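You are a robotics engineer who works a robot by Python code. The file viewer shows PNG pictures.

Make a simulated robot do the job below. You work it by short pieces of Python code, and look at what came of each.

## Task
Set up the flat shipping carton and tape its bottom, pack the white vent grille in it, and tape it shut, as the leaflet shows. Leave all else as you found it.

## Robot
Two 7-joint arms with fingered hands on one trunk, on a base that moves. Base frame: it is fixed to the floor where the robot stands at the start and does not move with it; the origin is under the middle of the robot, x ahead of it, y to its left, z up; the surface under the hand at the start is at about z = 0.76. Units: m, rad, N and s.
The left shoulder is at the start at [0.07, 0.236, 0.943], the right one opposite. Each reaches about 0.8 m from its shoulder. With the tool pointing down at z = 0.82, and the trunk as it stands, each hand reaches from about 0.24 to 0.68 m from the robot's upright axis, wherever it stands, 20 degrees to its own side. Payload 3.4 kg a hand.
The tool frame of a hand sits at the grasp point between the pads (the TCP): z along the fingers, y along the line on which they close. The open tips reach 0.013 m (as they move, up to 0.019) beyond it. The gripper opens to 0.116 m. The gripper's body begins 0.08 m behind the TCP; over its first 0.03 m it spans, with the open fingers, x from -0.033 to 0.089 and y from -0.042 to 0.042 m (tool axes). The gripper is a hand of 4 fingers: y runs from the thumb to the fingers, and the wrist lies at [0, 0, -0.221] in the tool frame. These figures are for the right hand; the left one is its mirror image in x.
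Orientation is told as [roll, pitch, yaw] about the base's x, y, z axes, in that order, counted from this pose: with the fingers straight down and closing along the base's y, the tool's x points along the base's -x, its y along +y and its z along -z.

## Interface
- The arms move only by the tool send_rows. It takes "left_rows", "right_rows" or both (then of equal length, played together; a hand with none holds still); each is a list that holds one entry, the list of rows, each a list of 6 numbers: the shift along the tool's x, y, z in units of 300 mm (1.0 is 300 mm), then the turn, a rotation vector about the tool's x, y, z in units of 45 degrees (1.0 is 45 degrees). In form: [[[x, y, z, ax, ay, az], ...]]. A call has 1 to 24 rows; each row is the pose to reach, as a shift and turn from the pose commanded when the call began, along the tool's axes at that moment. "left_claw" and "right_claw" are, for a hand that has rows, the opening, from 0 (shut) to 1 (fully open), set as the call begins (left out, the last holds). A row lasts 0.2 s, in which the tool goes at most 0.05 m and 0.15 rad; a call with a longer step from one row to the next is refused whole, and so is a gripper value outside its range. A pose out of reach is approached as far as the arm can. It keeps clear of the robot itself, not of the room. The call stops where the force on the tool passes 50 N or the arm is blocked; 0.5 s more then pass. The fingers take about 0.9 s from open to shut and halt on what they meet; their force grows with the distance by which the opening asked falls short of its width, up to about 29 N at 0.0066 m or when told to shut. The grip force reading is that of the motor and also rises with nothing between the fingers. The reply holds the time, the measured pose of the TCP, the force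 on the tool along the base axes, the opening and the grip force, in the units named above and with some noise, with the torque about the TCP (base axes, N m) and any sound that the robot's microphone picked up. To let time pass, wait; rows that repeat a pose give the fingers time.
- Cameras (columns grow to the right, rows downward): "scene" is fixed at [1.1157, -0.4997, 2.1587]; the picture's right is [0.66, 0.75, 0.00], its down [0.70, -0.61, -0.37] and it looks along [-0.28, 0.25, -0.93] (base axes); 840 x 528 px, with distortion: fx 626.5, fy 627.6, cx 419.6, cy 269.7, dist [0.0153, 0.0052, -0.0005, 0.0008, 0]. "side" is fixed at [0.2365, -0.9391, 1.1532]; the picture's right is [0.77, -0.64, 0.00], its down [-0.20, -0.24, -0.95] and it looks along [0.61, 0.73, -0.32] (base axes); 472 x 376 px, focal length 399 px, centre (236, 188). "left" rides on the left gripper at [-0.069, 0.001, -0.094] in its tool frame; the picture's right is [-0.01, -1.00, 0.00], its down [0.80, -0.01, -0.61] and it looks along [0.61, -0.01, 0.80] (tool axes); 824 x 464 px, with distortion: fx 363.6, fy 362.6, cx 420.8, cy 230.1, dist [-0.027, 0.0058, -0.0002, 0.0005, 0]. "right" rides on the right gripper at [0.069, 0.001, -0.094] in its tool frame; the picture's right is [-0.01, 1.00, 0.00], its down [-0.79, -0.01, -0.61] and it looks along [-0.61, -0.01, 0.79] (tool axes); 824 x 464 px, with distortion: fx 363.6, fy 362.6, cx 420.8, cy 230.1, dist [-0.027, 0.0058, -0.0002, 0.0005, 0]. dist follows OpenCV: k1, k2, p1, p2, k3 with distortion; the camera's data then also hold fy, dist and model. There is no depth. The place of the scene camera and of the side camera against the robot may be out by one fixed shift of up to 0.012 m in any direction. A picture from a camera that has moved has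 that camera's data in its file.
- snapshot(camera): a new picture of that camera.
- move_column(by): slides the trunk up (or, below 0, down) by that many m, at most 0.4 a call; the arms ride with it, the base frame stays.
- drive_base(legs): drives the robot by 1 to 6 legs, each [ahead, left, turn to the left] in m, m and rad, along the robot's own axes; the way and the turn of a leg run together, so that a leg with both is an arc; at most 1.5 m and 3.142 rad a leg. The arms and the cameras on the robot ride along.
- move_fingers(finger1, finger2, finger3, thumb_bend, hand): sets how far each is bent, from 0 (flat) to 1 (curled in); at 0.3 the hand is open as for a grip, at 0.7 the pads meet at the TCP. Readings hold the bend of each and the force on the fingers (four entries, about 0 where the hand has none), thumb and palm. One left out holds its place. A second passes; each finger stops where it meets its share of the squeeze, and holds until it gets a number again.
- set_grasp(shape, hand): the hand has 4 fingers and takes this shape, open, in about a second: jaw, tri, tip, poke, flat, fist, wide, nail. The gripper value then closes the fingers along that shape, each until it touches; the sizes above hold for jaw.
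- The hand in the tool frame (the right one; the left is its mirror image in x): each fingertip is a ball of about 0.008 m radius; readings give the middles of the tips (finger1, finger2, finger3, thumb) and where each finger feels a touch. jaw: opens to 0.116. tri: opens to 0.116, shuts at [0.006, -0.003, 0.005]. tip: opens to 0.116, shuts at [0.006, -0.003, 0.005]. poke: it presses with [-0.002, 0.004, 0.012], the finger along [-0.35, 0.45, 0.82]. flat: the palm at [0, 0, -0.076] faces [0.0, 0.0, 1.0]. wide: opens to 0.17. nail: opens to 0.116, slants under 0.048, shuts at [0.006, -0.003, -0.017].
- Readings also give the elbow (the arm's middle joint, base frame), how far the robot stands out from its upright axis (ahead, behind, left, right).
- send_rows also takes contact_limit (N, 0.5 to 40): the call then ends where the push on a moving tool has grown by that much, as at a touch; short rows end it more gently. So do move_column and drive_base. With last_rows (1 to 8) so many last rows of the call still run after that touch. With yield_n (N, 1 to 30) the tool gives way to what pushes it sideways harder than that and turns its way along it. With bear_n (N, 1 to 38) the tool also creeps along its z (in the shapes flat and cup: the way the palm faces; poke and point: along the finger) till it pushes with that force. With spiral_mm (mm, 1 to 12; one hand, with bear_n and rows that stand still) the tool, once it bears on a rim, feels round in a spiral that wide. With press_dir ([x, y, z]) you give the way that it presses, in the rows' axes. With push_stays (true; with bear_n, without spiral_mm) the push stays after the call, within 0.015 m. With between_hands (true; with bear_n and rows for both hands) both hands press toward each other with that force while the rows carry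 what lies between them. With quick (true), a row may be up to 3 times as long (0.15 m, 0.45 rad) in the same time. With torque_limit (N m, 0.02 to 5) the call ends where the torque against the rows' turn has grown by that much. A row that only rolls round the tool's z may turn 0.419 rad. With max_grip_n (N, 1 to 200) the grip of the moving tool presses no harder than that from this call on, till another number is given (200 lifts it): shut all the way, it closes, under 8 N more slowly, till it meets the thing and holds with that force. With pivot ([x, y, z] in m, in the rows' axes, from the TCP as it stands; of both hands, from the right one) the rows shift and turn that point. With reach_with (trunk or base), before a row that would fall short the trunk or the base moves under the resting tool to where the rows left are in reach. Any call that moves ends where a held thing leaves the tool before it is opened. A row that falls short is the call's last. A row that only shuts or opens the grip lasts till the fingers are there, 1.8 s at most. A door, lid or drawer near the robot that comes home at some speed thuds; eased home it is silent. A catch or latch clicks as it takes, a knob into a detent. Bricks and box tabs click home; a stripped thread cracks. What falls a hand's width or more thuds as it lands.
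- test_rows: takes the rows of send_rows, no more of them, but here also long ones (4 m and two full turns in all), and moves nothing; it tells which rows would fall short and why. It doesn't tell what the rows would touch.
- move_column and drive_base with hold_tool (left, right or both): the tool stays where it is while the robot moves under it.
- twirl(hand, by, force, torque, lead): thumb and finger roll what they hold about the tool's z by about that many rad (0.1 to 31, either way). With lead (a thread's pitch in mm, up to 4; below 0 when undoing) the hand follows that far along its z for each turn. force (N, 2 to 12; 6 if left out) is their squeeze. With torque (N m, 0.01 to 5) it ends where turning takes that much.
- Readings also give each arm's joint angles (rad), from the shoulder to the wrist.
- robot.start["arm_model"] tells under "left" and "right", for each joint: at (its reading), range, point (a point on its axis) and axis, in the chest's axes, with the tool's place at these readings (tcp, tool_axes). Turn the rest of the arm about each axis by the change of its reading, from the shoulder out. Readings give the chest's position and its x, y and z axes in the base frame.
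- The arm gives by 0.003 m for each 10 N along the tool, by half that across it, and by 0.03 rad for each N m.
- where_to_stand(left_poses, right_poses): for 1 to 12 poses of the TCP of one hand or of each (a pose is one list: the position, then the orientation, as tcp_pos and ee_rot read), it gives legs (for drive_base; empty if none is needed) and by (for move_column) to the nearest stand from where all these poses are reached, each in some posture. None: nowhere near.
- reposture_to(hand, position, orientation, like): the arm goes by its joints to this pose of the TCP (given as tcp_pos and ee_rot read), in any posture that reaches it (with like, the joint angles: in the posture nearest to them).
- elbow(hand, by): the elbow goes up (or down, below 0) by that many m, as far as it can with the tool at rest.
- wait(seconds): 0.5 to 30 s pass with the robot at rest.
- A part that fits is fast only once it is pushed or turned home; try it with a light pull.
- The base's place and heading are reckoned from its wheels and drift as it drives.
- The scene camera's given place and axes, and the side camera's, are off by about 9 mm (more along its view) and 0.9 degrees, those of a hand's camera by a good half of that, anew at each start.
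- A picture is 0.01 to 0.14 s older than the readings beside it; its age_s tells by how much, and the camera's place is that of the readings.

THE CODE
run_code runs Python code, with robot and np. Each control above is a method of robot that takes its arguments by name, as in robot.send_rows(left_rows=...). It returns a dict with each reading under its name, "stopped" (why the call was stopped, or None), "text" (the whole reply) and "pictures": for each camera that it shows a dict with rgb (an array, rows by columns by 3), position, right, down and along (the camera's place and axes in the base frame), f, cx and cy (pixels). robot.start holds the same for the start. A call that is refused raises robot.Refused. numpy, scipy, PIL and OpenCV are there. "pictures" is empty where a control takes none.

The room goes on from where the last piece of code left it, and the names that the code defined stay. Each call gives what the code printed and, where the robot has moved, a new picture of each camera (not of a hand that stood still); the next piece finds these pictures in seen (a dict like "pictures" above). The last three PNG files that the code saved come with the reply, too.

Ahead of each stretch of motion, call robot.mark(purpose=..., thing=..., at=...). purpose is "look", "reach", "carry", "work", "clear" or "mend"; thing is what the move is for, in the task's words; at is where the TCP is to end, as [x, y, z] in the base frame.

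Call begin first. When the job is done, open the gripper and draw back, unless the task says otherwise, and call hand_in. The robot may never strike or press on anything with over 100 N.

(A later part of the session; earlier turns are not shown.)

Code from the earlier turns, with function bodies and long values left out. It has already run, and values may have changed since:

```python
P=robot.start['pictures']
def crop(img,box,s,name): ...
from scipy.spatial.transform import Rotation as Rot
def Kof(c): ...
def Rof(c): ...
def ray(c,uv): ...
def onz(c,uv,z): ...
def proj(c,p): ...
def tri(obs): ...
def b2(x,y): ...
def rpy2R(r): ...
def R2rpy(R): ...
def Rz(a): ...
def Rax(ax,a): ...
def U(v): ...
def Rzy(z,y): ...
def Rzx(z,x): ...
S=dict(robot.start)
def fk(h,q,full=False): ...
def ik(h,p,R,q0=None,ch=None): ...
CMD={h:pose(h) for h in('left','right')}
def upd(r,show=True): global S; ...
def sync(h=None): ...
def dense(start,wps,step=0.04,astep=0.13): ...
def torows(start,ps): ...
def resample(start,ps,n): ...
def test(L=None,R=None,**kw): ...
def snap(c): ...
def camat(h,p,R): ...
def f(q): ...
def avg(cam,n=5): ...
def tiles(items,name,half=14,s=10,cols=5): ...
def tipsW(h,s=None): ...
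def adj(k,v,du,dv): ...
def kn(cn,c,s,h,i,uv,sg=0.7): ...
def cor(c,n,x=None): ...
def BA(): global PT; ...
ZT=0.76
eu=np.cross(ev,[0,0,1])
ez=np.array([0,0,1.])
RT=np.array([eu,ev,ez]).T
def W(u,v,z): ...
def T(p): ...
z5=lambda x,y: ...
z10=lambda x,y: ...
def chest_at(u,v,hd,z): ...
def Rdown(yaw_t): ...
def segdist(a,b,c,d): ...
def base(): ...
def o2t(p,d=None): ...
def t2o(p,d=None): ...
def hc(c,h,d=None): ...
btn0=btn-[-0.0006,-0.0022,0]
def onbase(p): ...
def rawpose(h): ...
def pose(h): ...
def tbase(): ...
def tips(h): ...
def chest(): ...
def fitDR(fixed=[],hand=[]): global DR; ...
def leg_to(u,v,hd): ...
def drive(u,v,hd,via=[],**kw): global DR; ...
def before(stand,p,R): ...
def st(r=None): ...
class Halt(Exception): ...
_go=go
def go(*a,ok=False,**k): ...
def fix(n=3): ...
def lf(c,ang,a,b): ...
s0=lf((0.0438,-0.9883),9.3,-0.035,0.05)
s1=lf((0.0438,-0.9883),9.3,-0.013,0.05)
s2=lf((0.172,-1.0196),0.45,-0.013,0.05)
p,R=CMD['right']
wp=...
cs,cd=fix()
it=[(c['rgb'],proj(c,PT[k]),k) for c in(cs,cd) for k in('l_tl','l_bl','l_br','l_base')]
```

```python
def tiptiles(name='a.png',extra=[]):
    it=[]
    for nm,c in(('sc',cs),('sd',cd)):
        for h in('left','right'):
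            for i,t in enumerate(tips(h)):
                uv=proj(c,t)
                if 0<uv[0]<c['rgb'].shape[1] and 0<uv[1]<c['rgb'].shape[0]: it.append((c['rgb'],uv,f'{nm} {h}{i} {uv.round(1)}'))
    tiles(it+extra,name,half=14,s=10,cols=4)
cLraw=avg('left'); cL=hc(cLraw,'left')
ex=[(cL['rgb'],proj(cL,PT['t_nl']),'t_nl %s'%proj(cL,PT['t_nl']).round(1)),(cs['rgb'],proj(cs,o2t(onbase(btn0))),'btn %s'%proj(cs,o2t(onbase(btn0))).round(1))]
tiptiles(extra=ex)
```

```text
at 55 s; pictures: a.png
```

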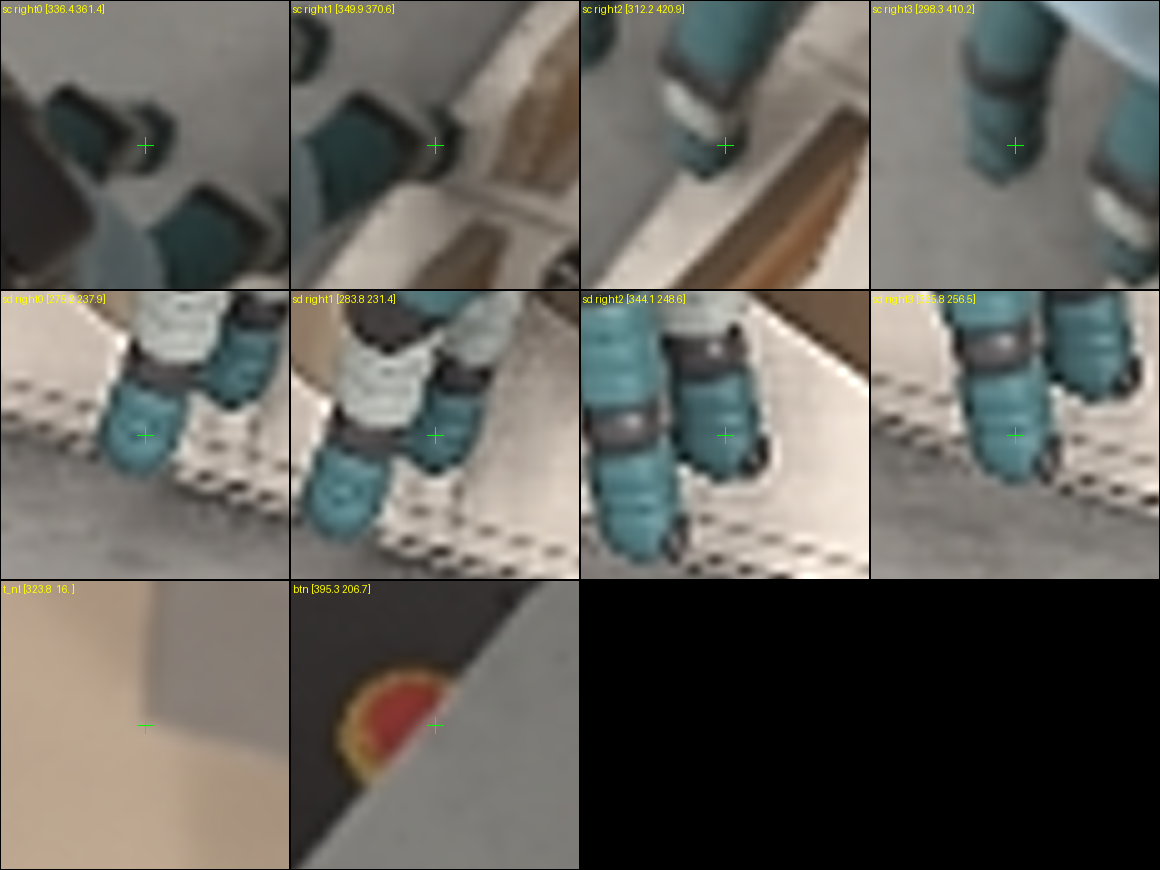

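```python
def tobs(c,h,i,d): return (c,tipsW(h)[i],proj(c,tips(h)[i])+d)
fitDR([tobs(cs,'right',2,(-1.6,0)),tobs(cs,'right',3,(-1.2,0.3)),tobs(cd,'right',0,(-.8,.6)),tobs(cd,'right',2,(0,1.2)),tobs(cd,'right',3,(.2,1.4)),(cs,onbase(btn0),(393,207.5))],[(cLraw,'left',PT['t_nl'],(323.6,15))])
# carton frame
Cc=(PT['c_nr']+PT['c_fr'])/2; Ac=(PT['c_nl']+PT['c_fl'])/2
ca=U((Ac-Cc)*[1,1,0]); cb=np.cross(ca,ez); print(T(Cc),T(Ac),np.linalg.norm(Ac-Cc),RT.T@ca,RT.T@cb)
print('slot from A',(Ac-PT['slot_ni'])@ca,(Ac-PT['slot_fi'])@ca,'H',(PT['slot_fi']-PT['slot_ni'])@cb,(PT['c_fr']-PT['c_nr'])@cb)
C0=Cc*[1,1,0]-ca*0.003; A0=Ac*[1,1,0]+ca*0.003
def K(a,b,z): return C0+ca*a+cb*b+ez*(ZT+z)
LA=(A0-C0)@ca; print(LA)
def Rtilt(t): # fingers lean toward +a by t degrees, closing direction along a
    t=np.radians(t); return Rzy(np.sin(t)*ca-np.cos(t)*ez,ca*np.cos(t)+np.sin(t)*ez)
def from_tip(pt,R,tip): return (pt-R@np.array(tip),R)
def chain(h,ps,ch=None,q=None,pr=True):
    q=S[h+'_joint angles'] if q is None else q; ch=ch or chest(); out=[]
    for p,R in ps:
        q,e1,e2=ik(h,p,R,q,ch); pw=fk(h,q,True)[2]@ch[1].T+ch[0]; out.append(q)
        if pr: print(h,T(p).round(3),q.round(2),'err',round(e1,4),round(e2,3),'elbow',T(pw[3]).round(2),'wrist',T(pw[5]).round(2))
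    return out
for zc in(1.325,1.22):
    ch=(chest()[0]*[1,1,0]+[0,0,zc],chest()[1]); print(zc)
    chain('right',[from_tip(K(-0.02,0,0.01),Rtilt(20),[0,-0.066,0.005]),from_tip(K(0,0,0.15),Rtilt(20),[0,-0.066,0.005])],ch)
    chain('left',[from_tip(K(LA+0.01,0,0.009),Rtilt(-10),[0,-0.008,0.005]),from_tip(K(0.26,0,0.009),Rtilt(-48),[0,-0.008,0.005])],ch)
```

```text
DR [ 0.0015  0.0029 -0.0182] res [-0.  -0.2 -0.6 -0.6  1.1  0.3  0.4 -0.5  0.1 -0.7  1.5 -1.3 -0.4 -1.1 -0.1 -0.1  0. ]
[ 0.2829 -0.4561  0.7722] [ 0.1613 -0.0398  0.766 ] 0.4336828665429049 [-0.2805  0.9599  0.    ] [0.9599 0.2805 0.    ]
slot from A 0.17563707577862905 0.17454164985940185 H 0.10237002605466794 0.28257197728059574
0.4396381288008263
1.325
right [ 0.272 -0.42   0.797] [ 1.05  0.04 -1.94  0.36  2.18 -0.88 -1.51] err 0.0001 0.0 elbow [ 0.07 -0.61  1.18] wrist [ 0.29 -0.49  1.01]
right [ 0.267 -0.401  0.937] [ 1.48  0.35 -2.06  1.14  2.06 -0.86 -1.03] err 0.0 0.0 elbow [ 0.12 -0.69  1.29] wrist [ 0.29 -0.47  1.15]
left [ 0.155 -0.019  0.773] [ 0.92  0.34 -1.44  0.21 -1.39  0.98 -1.82] err 0.0022 0.01 elbow [-0.07 -0.11  1.17] wrist [0.14 0.02 0.99]
left [ 0.208 -0.201  0.766] [ 0.79  0.2  -1.16  0.2  -1.    1.02 -2.12] err 0.0213 0.103 elbow [-0.08 -0.15  1.14] wrist [ 0.13 -0.06  0.94]
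1.22
right [ 0.272 -0.42   0.797] [ 1.38  0.36 -2.02  1.06  2.03 -0.85 -1.11] err 0.0 0.0 elbow [ 0.12 -0.69  1.16] wrist [ 0.29 -0.49  1.01]
right [ 0.267 -0.401  0.937] [ 1.68  0.46 -1.98  1.33  2.05 -1.02 -0.91] err 0.0 0.0 elbow [ 0.12 -0.71  1.24] wrist [ 0.29 -0.47  1.15]
left [ 0.155 -0.019  0.773] [ 1.11  0.8  -1.57  1.03 -1.49  1.08 -1.37] err 0.0 0.0 elbow [-0.13 -0.01  1.13] wrist [0.14 0.02 0.99]
left [ 0.208 -0.201  0.766] [ 0.85  0.5  -1.21  0.75 -1.04  1.08 -1.77] err 0.0 0.0 elbow [-0.1  -0.07  1.06] wrist [ 0.16 -0.04  0.91]
at 55 s; pictures: none, as the robot has not moved
```

```python
TR=[0,-0.066,0.005]; TL=[0,-0.008,0.005]
pr=from_tip(K(-0.025,0,0.009),Rtilt(20),TR); pL=from_tip(K(LA+0.018,0,0.009),Rtilt(0),TL)
robot.mark(purpose='reach',thing='carton',at=list(pr[0]))
r=go(R=[(W(0.12,-0.93,0.83),Rdown(0)),(W(0.11,-0.76,0.90),Rdown(5)),(W(0.18,-0.55,0.94),Rtilt(8)),(pr[0]+ez*0.14,pr[1])],L=[(pL[0]+ez*0.15,pL[1])],lc=0.0,step=0.035)
r=upd(robot.move_column(by=-0.105)); sync()
```

```text
t 60.9 stopped: None chest z 1.327
  left T [ 0.1513 -0.0115  0.9228] z [ 0. -0. -1.] y [-0.28  0.96 -0.  ] F [0.  1.  0.1] Tq [ 0.   -0.04  0.03] gap 0.0001 gf 28.7 ff [0.0, 0.1, 0.0, 0.1, 0.0, 0.1] q [ 1.23  0.87 -1.63  1.26 -1.69  1.2  -1.12]
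  right T [ 0.2752 -0.4249  0.9344] z [-0.09  0.32 -0.94] y [-0.26  0.9   0.34] F [ 0.2  0.1 -0.4] Tq [ 0.01  0.02 -0.03] gap 0.1161 gf 0.0 ff [0.0, 0.0, 0.1, 0.0, 0.0, 0.0] q [ 1.21  0.48 -1.59  1.17  1.64 -1.07 -0.99]
  >> left joints allow a turn about the tool's z of: [1.745, -4.014]
  >> right joints allow a turn about the tool's z of: [4.014, -1.92]
t 62.9 stopped: None chest z 1.2212
  left T [ 0.1513 -0.0105  0.8198] z [ 0. -0. -1.] y [-0.28  0.96 -0.  ] F [1.1 0.6 0.2] Tq [ 0.04 -0.01  0.01] gap 0.0001 gf 28.6 ff [0.1, 0.0, 0.0, 0.1, 0.0, 0.0] q [ 1.26  0.88 -1.67  1.27 -1.67  1.19 -1.12]
  right T [ 0.2754 -0.4239  0.8292] z [-0.09  0.32 -0.94] y [-0.26  0.9   0.34] F [-0.6  0.6  0. ] Tq [0.01 0.01 0.  ] gap 0.1161 gf 0.1 ff [0.0, 0.0, 0.0, 0.0, 0.0, 0.0] q [ 1.23  0.48 -1.61  1.18  1.66 -1.06 -0.99]
at 63 s; pictures: scene, right, left, side
```

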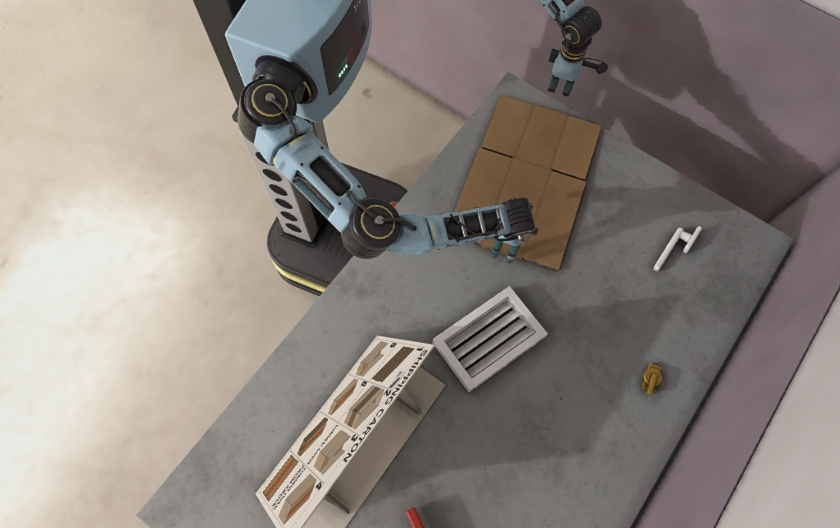

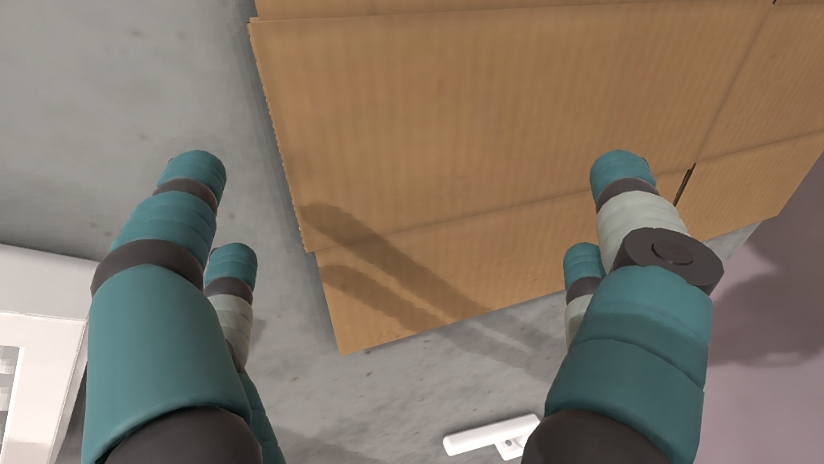

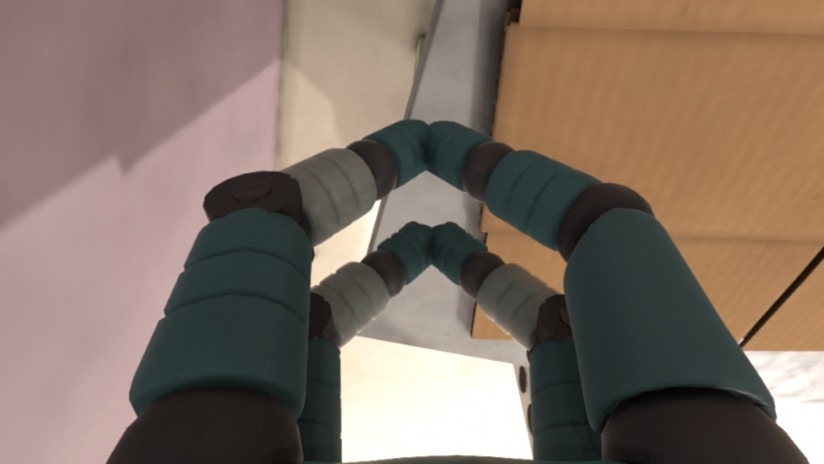

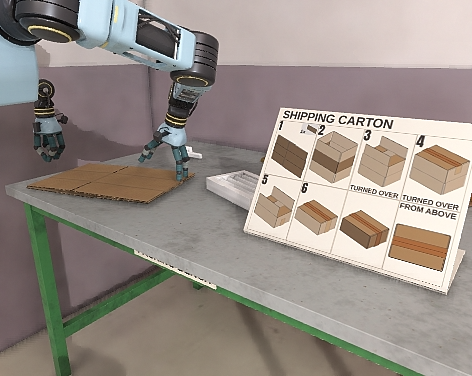

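```python
def Kc(p): d=np.array(p)-C0; return np.array([d@ca,d@cb,d[2]-ZT])
cr=hc(seen['right'],'right'); cl=hc(seen['left'],'left')
for v in[(248,23),(306,252),(341,355)]: print('C',Kc(onz(cr,v,0.772)))
print('slot',Kc(onz(cr,(694,165),0.772)),Kc(PT['slot_fi']))
for v in[(510,25),(481,232),(473,338)]: print('A',Kc(onz(cl,v,0.766)))
pr=from_tip(K(-0.02,0,0.009),Rtilt(20),TR); pL=from_tip(K(LA+0.017,0,0.009),Rtilt(0),TL)
r=go(R=[(pr[0]+ez*0.012,pr[1],3)],L=[(pL[0]+ez*0.012,pL[1],3)])
r=go(R=[(pr[0]+ez*0.003,pr[1],8)],L=[(pL[0]-ez*0.006,pL[1],8)],contact_limit=3,ok=True)
print(Kc(tips('left')[2]),Kc(tips('left')[0]),Kc(tips('right')[2]),Kc(tips('right')[3]))
```

```text
C [-0.0024 -0.0549  0.012 ]
C [-0.0026  0.0458  0.012 ]
C [0.0022 0.1363 0.012 ]
slot [0.2593 0.044  0.012 ] [0.2621 0.0512 0.0115]
A [0.4388 0.0397 0.006 ]
A [ 0.4388 -0.0561  0.006 ]
A [ 0.4339 -0.1467  0.006 ]
t 64.1 stopped: None chest z 1.2212
  left T [ 0.155  -0.0136  0.7862] z [ 0. -0. -1.] y [-0.28  0.96 -0.  ] F [ 0.6  0.1 -1. ] Tq [-0.01 -0.03  0.01] gap 0.0001 gf 29.0 ff [0.1, 0.0, 0.1, 0.1, 0.0, 0.0] q [ 1.2   0.81 -1.67  1.17 -1.67  1.12 -1.14]
  right T [ 0.2725 -0.4214  0.8075] z [-0.1   0.33 -0.94] y [-0.26  0.9   0.34] F [-0.3 -0.5 -0.6] Tq [-0.02 -0.01 -0.03] gap 0.1161 gf 0.0 ff [0.0, 0.0, 0.0, 0.0, 0.0, 0.1] q [ 1.19  0.45 -1.61  1.12  1.66 -1.03 -1.02]
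  >> left joints allow a turn about the tool's z of: [1.745, -4.189]
  >> right joints allow a turn about the tool's z of: [4.014, -1.92]
t 66.2 stopped: stopped in row 8 (left hand): the force on the tool changed by as much as was asked; the commanded pose now lies on the row's line, as far along as the tool got chest z 1.2211
  left T [ 0.1554 -0.0141  0.7733] z [ 0. -0. -1.] y [-0.28  0.96 -0.  ] F [-0.7 -0.   0.5] Tq [ 0.02 -0.01  0.01] gap 0.0001 gf 29.0 ff [0.1, 0.1, 0.1, 0.0, 0.0, 0.0] q [ 1.17  0.79 -1.67  1.12 -1.67  1.1  -1.16]
  right T [ 0.2726 -0.42    0.8035] z [-0.1   0.33 -0.94] y [-0.26  0.9   0.35] F [1.  0.4 0.5] Tq [-0.01  0.04 -0.02] gap 0.1161 gf 0.1 ff [0.0, 0.0, 0.0, 0.0, 0.1, 0.0] q [ 1.18  0.44 -1.61  1.09  1.66 -1.03 -1.03]
  >> left joints allow a turn about the tool's z of: [1.745, -4.189]
  >> right joints allow a turn about the tool's z of: [4.014, -1.92]
  >> stopped in row 8 (left hand): the force on the tool changed by as much as was asked; the commanded pose now lies on the row's line, as far along as the tool got
[ 0.4582 -0.0164  0.0093] [0.4703 0.0207 0.0094] [-0.0205  0.0196  0.0165] [-0.0194 -0.0194  0.016 ]
at 66 s; pictures: scene, right, left, side
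```

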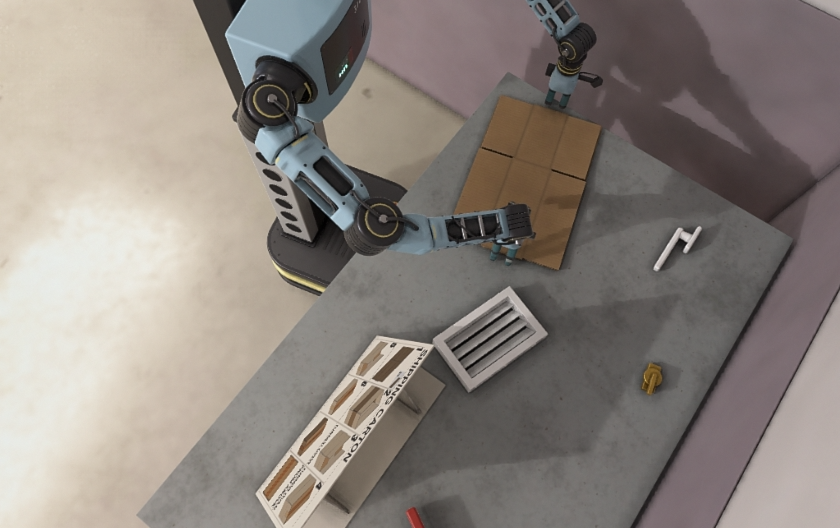

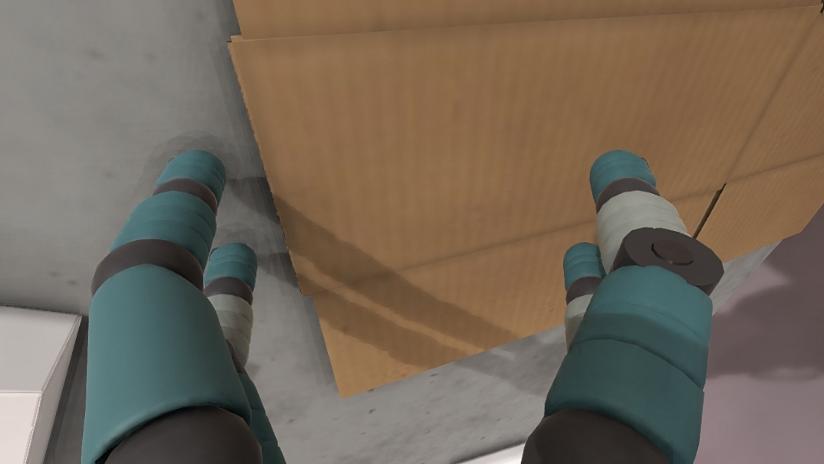

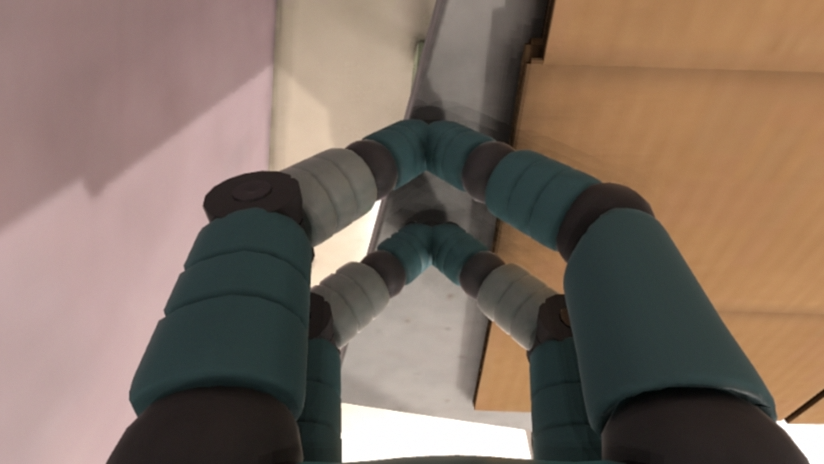

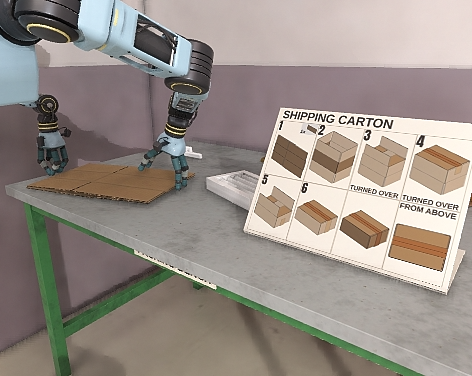

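```python
robot.mark(purpose='work',thing='carton',at=list(K(0.06,0,0.17)))
TL=[0,-0.0065,0.0045]
B0=-0.005
r=go(R=[(*from_tip(K(-0.014,B0,0.0095),Rtilt(20),TR),2)],L=[(*from_tip(K(0.451,B0,0.0098),Rtilt(0),TL),2)])
r=go(R=[(*from_tip(K(-0.005,B0,0.0095),Rtilt(20),TR),8)],L=[(*from_tip(K(0.443,B0,0.0098),Rtilt(0),TL),8)],contact_limit=4,ok=True)
print(Kc(tips('left')[2]),Kc(tips('left')[3]),Kc(tips('right')[2]),Kc(tips('right')[3]))
cs,cd=fix(); crop(cd['rgb'],(10,120,250,220),6,'a.png')
```

```text
t 67.6 stopped: None chest z 1.2212
  left T [ 0.1498 -0.0211  0.7736] z [ 0.  0. -1.] y [-0.27  0.96 -0.  ] F [0.  0.2 0.2] Tq [-0.01 -0.02  0.  ] gap 0.0001 gf 29.0 ff [0.1, 0.0, 0.1, 0.1, 0.0, 0.0] q [ 1.18  0.8  -1.68  1.18 -1.69  1.1  -1.13]
  right T [ 0.2673 -0.4167  0.796 ] z [-0.09  0.33 -0.94] y [-0.26  0.9   0.34] F [ 0.1 -0.1 -0.6] Tq [ 0.03 -0.02 -0.02] gap 0.1161 gf 0.0 ff [0.0, 0.0, 0.0, 0.0, 0.0, 0.1] q [ 1.17  0.43 -1.62  1.11  1.63 -1.01 -1.  ]
  >> left joints allow a turn about the tool's z of: [1.745, -4.189]
  >> right joints allow a turn about the tool's z of: [4.014, -1.92]
t 69.6 stopped: None chest z 1.2212
  left T [ 0.1519 -0.0271  0.7747] z [ 0.  0. -1.] y [-0.27  0.96 -0.  ] F [-0.8  0.2  0.5] Tq [ 0.05 -0.01  0.02] gap 0.0001 gf 29.5 ff [0.0, 0.0, 0.1, 0.0, 0.0, 0.1] q [ 1.18  0.8  -1.68  1.19 -1.7   1.1  -1.11]
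  right T [ 0.265  -0.4098  0.7954] z [-0.09  0.33 -0.94] y [-0.26  0.9   0.34] F [-0.4 -0.4  0.3] Tq [-0.03 -0.   -0.01] gap 0.1161 gf 0.0 ff [0.0, 0.0, 0.1, 0.0, 0.3, 0.0] q [ 1.17  0.42 -1.62  1.11  1.62 -1.01 -0.99]
  >> right_touch: [-, -, -, [0.0189, -0.0586, 0.007]]
  >> left joints allow a turn about the tool's z of: [1.745, -4.014]
  >> right joints allow a turn about the tool's z of: [4.014, -1.92]
[ 0.4469 -0.0235  0.0107] [0.4492 0.0137 0.0115] [-0.0088  0.0152  0.0089] [-0.0076 -0.0238  0.0082]
at 70 s; pictures: scene, right, left, side, a.png
```

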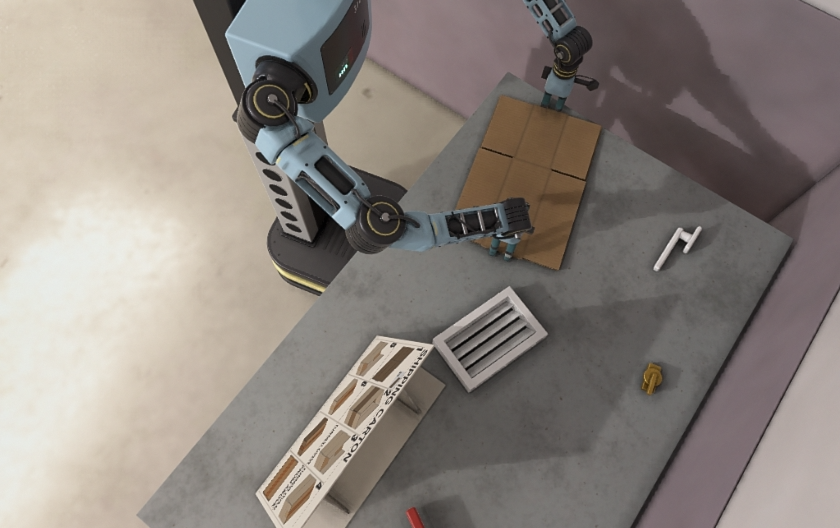

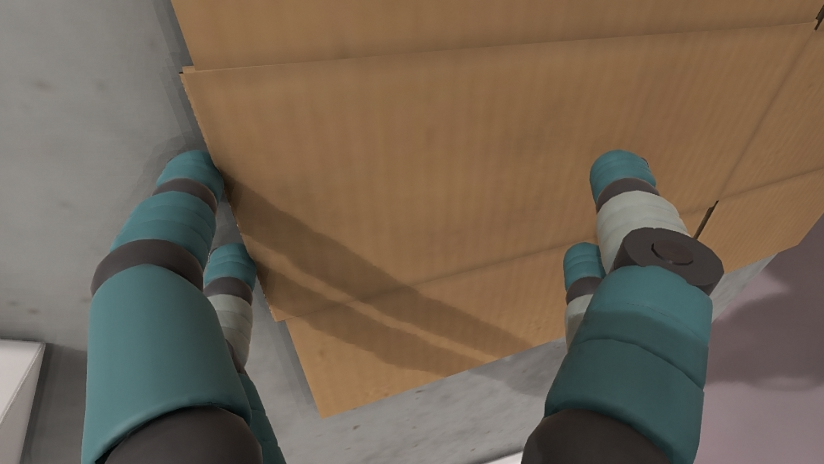

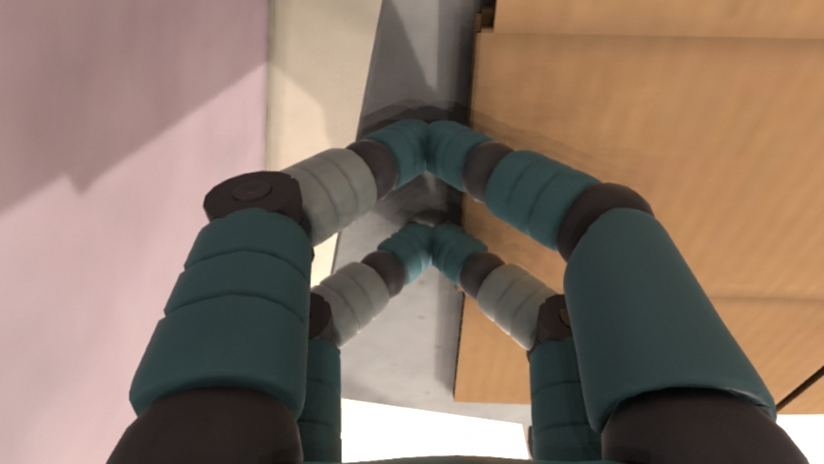

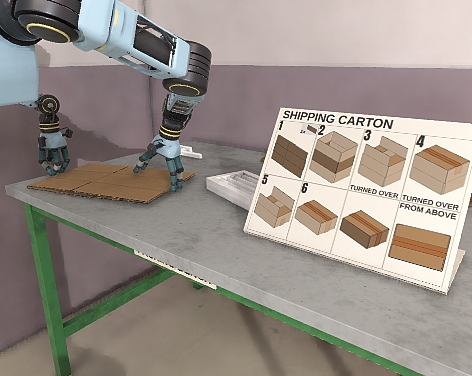

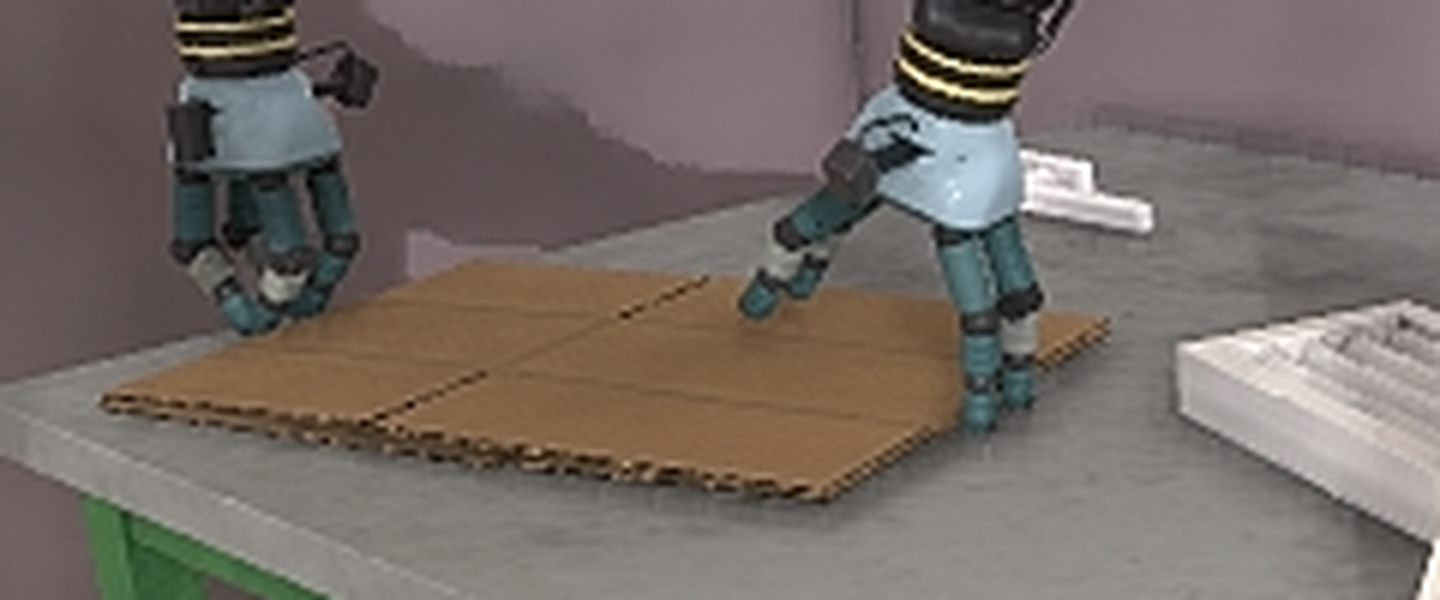

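```python
TL=[0,-0.066,0.005]
r=go(L=[(*from_tip(K(0.453,B0,0.0105),Rtilt(2),TL),3)],R=[(*from_tip(K(-0.007,B0,0.0098),Rtilt(30),TR),3)],show=False)
r=go(L=[(*from_tip(K(0.453,B0,0.0098),Rtilt(2),TL),2)],lc=1.0,show=False)
r=go(R=[(*from_tip(K(-0.003,B0,0.0098),Rtilt(30),TR),10)],L=[(*from_tip(K(0.440,B0,0.0095),Rtilt(2),TL),10)],contact_limit=4,ok=True)
print(Kc(tips('left')[2]),Kc(tips('left')[3]),Kc(tips('right')[2]),Kc(tips('right')[3]))
cs,cd=fix(); crop(cd['rgb'],(0,120,240,220),6,'a.png')
```

```text
t 73.7 stopped: stopped in row 3 (left hand): the force on the tool changed by as much as was asked; the commanded pose now lies on the row's line, as far along as the tool got chest z 1.2206
  left T [0.1284 0.0589 0.7778] z [-0.02  0.06 -1.  ] y [-0.27  0.96  0.06] F [-3.2 25.   1. ] Tq [ 0.39  0.09 -0.37] gap 0.1154 gf 0.1 ff [0.0, 0.1, 24.1, 0.0, 0.0, 0.1] q [ 1.18  0.88 -1.67  1.08 -1.68  1.12 -1.3 ]
  right T [ 0.2655 -0.4151  0.8063] z [-0.14  0.48 -0.87] y [-0.24  0.83  0.5 ] F [-0.2  0.4 -0.2] Tq [ 0.03  0.03 -0.02] gap 0.1161 gf 0.0 ff [0.0, 0.0, 0.0, 0.0, 0.1, 0.0] q [ 1.09  0.51 -1.5   1.12  1.76 -0.98 -1.18]
  >> left_touch: [-, -, [0.0232, -0.0552, 0.0144], -]
  >> left joints allow a turn about the tool's z of: [1.571, -4.189]
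  >> right joints allow a turn about the tool's z of: [4.538, -1.745]
  >> stopped in row 3 (left hand): the force on the tool changed by as much as was asked; the commanded pose now lies on the row's line, as far along as the tool got
[ 0.4925 -0.0234  0.0054] [0.4757 0.0129 0.0097] [-0.0086  0.0143  0.0098] [-0.0074 -0.0246  0.0093]
at 74 s; pictures: scene, right, left, side, a.png
```

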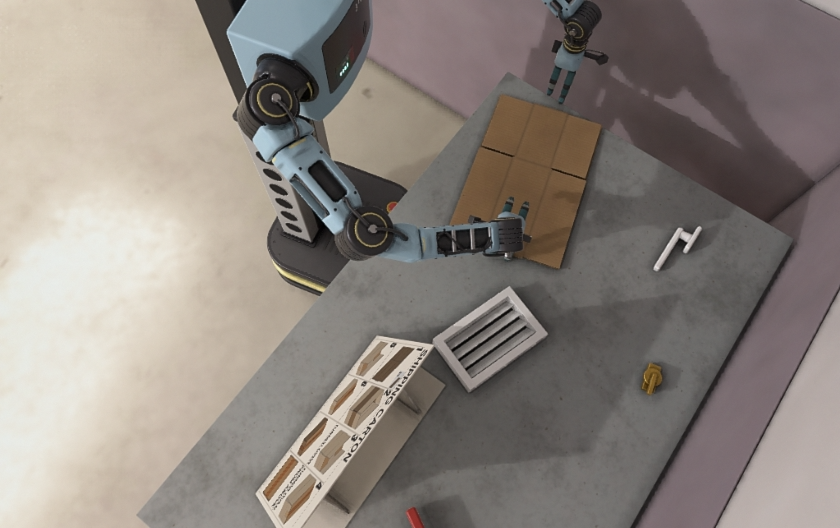

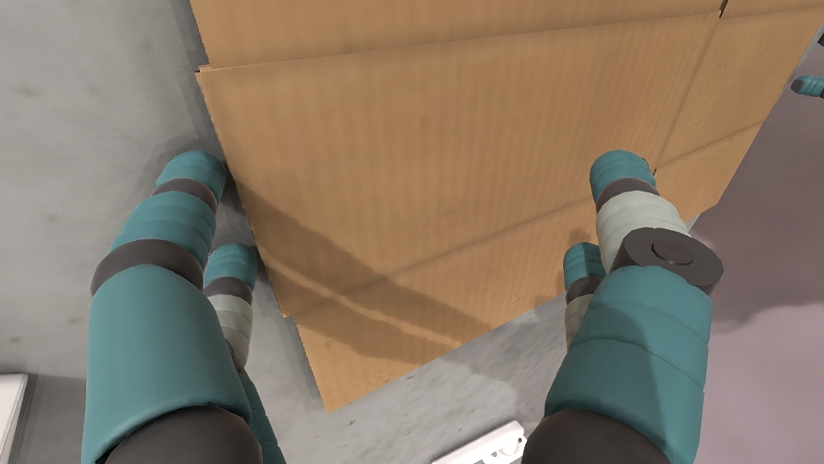

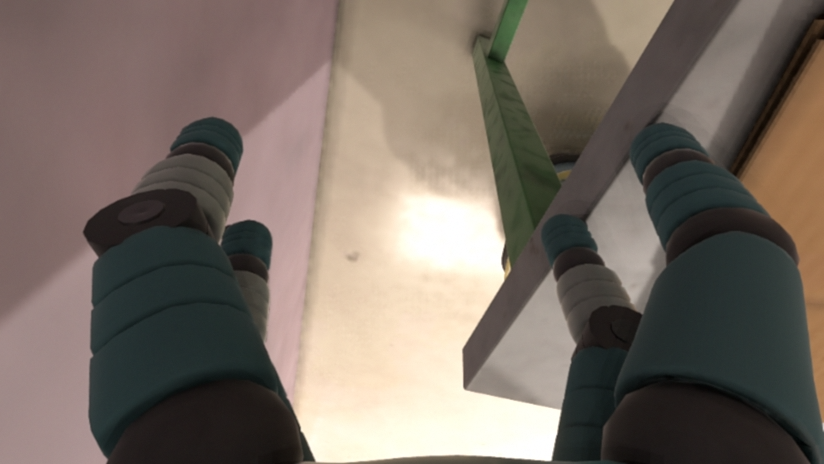

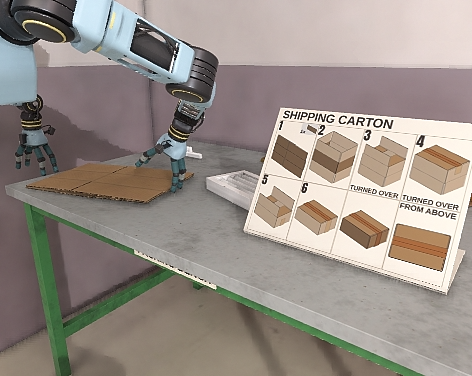

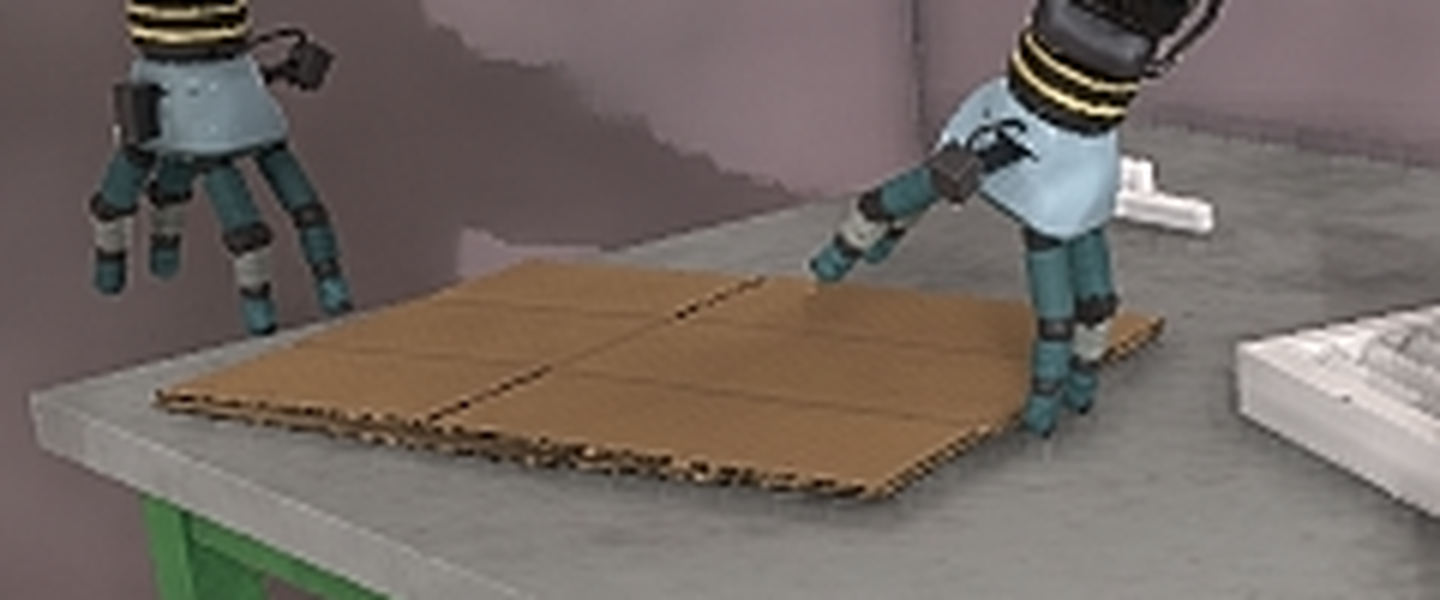

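```python
robot.mark(purpose='mend',thing='carton',at=list(from_tip(K(0.452,B0,0.0098),Rtilt(2),TL)[0]))
p,R=CMD['left']
r=go(L=[(p+ca*0.008+ez*0.006,Rtilt(2),2),(p+ca*0.004+ez*0.016,Rtilt(2),2),(*from_tip(K(0.455,B0,0.017),Rtilt(2),TL),3),(*from_tip(K(0.452,B0,0.0098),Rtilt(2),TL),2)])
print(Kc(tips('left')[2]),Kc(tips('left')[3]))
robot.mark(purpose='work',thing='carton',at=list(K(0.06,0,0.17)))
r=go(R=[(*from_tip(K(-0.003,B0,0.0098),Rtilt(30),TR),10)],L=[(*from_tip(K(0.438,B0,0.0095),Rtilt(2),TL),10)],contact_limit=4,ok=True)
print(Kc(tips('left')[2]),Kc(tips('left')[3]),Kc(tips('right')[2]),Kc(tips('right')[3]))
cs,cd=fix(); crop(cd['rgb'],(0,120,240,220),6,'a.png')
```

```text
t 76.0 stopped: None chest z 1.2214
  left T [0.1347 0.0263 0.7795] z [-0.  0. -1.] y [-0.29  0.96  0.  ] F [0.  1.3 1.1] Tq [-0.07 -0.    0.01] gap 0.1154 gf 0.0 ff [0.0, 0.0, 0.7, 0.1, 0.5, 0.0] q [ 1.16  0.87 -1.65  1.13 -1.66  1.1  -1.24]
  right T [ 0.2667 -0.4162  0.8059] z [-0.14  0.48 -0.87] y [-0.24  0.83  0.5 ] F [ 1.3  1.4 -0.1] Tq [ 0.01  0.02 -0.01] gap 0.1161 gf 0.2 ff [0.0, 0.1, 0.1, 0.0, 0.0, 0.0] q [ 1.09  0.5  -1.5   1.12  1.76 -0.98 -1.18]
  >> left_touch: [-, -, [0.019, -0.0664, 0.0126], [-0.0181, -0.0682, 0.0118]]
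  >> left joints allow a turn about the tool's z of: [1.745, -4.189]
[ 0.4405 -0.0252  0.0159] [0.4427 0.0114 0.0154]
t 78.5 stopped: None chest z 1.2214
  left T [0.1388 0.0128 0.7791] z [ 0.  0. -1.] y [-0.29  0.96  0.  ] F [-0.2  0.6  1.7] Tq [-0.04 -0.03 -0.03] gap 0.1159 gf 0.1 ff [0.0, 0.0, 0.6, 0.1, 0.6, 0.0] q [ 1.16  0.86 -1.65  1.15 -1.67  1.11 -1.2 ]
  right T [ 0.2659 -0.4119  0.8077] z [-0.15  0.48 -0.86] y [-0.25  0.83  0.5 ] F [ 0.5 -1.3 -0.1] Tq [-0.02 -0.01 -0.02] gap 0.1161 gf 0.1 ff [0.0, 0.0, 0.3, 0.0, 0.3, 0.0] q [ 1.09  0.49 -1.5   1.1   1.77 -0.99 -1.19]
  >> left_touch: [-, -, [0.0189, -0.0658, 0.0125], [-0.0172, -0.0673, 0.0122]]
  >> right_touch: [-, -, [-0.0193, -0.0595, 0.009], -]
  >> left joints allow a turn about the tool's z of: [1.745, -4.189]
  >> right joints allow a turn about the tool's z of: [4.538, -1.745]
[ 0.4279 -0.0256  0.014 ] [0.4275 0.0118 0.0133] [-0.0051  0.0162  0.0106] [-0.0043 -0.0228  0.0102]
at 79 s; pictures: scene, left, side, a.png
```

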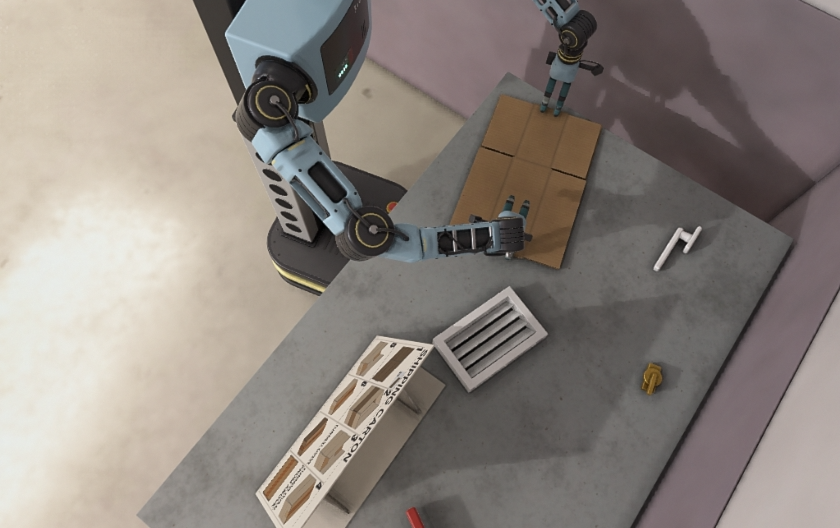

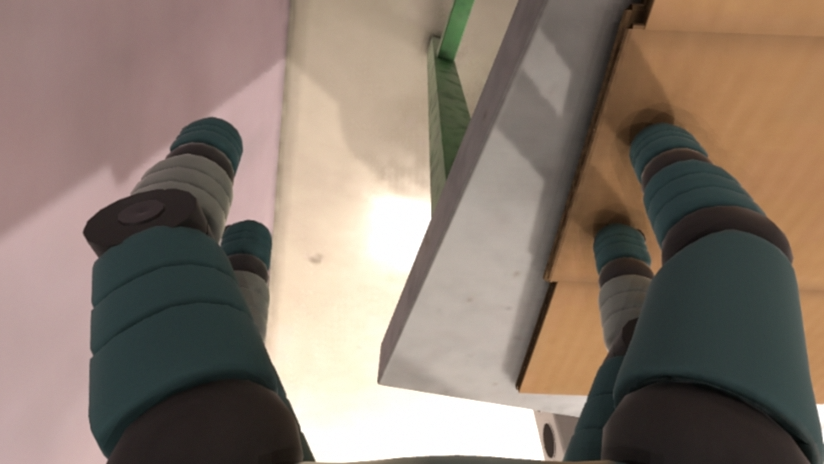

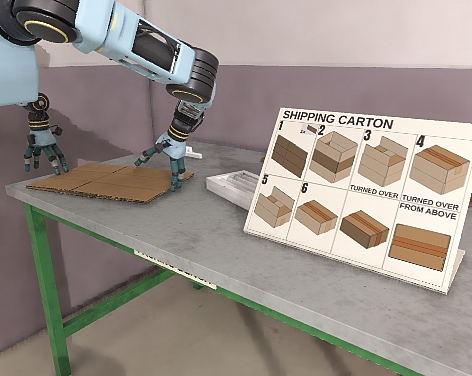

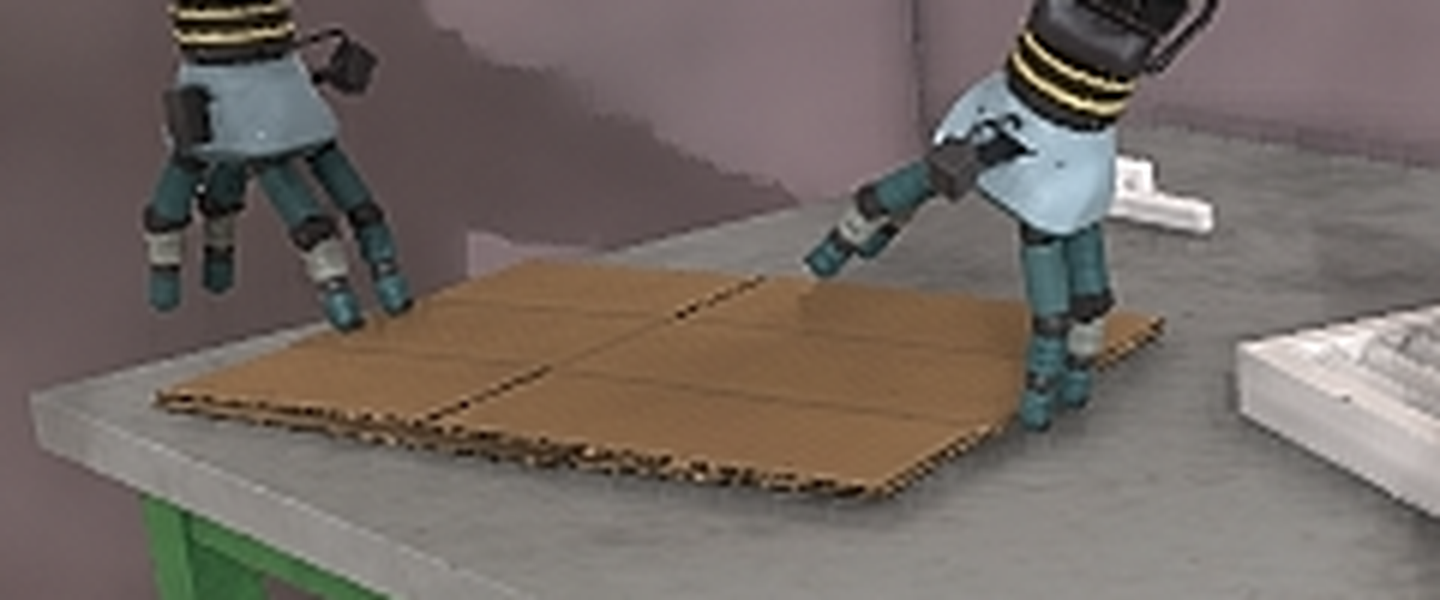

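```python
def go(*a,ok=False,**k):
    r=_go(*a,**k)
    for h in('left','right'):
        if np.linalg.norm(S[h+'_contact_force'])<2.5:
            p,R=pose(h); e=np.linalg.norm(p-CMD[h][0]); ae=np.linalg.norm(Rot.from_matrix(R@CMD[h][1].T).as_rotvec())
            if e>0.004 or ae>0.02: print('resync',h,round(e,4),round(ae,3)); sync(h)
    if r['stopped'] and not ok: raise Halt(r['stopped'])
    return r
sync()
p,R=CMD['left']
r=go(L=[(p+ez*0.006,Rtilt(2),1),(*from_tip(K(0.454,B0,0.019),Rtilt(2),TL),2),(*from_tip(K(0.454,B0,0.0105),Rtilt(2),TL),2)],show=False)
print(Kc(tips('left')[2]),Kc(tips('left')[3]))
r=go(R=[(*from_tip(K(-0.004,B0,0.0098),Rtilt(30),TR),10)],L=[(*from_tip(K(0.440,B0,0.0098),Rtilt(2),TL),10)],contact_limit=4,ok=True)
print(Kc(tips('left')[2]),Kc(tips('left')[3]),Kc(tips('right')[2]),Kc(tips('right')[3]))
cs,cd=fix(); crop(cd['rgb'],(0,120,240,220),6,'a.png')
```

```text
[ 0.4539 -0.0246  0.0093] [0.4533 0.0141 0.0098]
t 82.4 stopped: stopped in row 9 (left hand): the force on the tool changed by as much as was asked; the commanded pose now lies on the row's line, as far along as the tool got chest z 1.2213
  left T [0.1358 0.0315 0.7769] z [-0.01  0.04 -1.  ] y [-0.28  0.96  0.04] F [-0.5  3.8 -1.5] Tq [0.09 0.01 0.05] gap 0.1154 gf 0.1 ff [0.0, 0.0, 1.2, 0.1, 2.4, 0.0] q [ 1.16  0.86 -1.65  1.11 -1.69  1.11 -1.23]
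  right T [ 0.267  -0.4135  0.8065] z [-0.14  0.47 -0.87] y [-0.24  0.84  0.49] F [ 0.5 -3.1 -0.2] Tq [-0.12 -0.03  0.04] gap 0.1142 gf 0.0 ff [0.0, 0.0, 1.5, 0.0, 2.2, 0.1] q [ 1.09  0.49 -1.5   1.11  1.76 -0.99 -1.17]
  >> left_touch: [-, -, [0.0139, -0.0733, 0.0077], [-0.023, -0.0734, 0.0093]]
  >> right_touch: [-, -, [-0.0197, -0.061, 0.0073], [0.0179, -0.0603, 0.0072]]
  >> left joints allow a turn about the tool's z of: [1.745, -4.189]
  >> right joints allow a turn about the tool's z of: [4.189, -1.745]
  >> stopped in row 9 (left hand): the force on the tool changed by as much as was asked; the commanded pose now lies on the row's line, as far along as the tool got
[ 0.4471 -0.0238  0.0094] [0.4466 0.0135 0.0096] [-0.0078  0.0156  0.0097] [-0.007  -0.0215  0.0109]
at 82 s; pictures: scene, left, side, a.png
```

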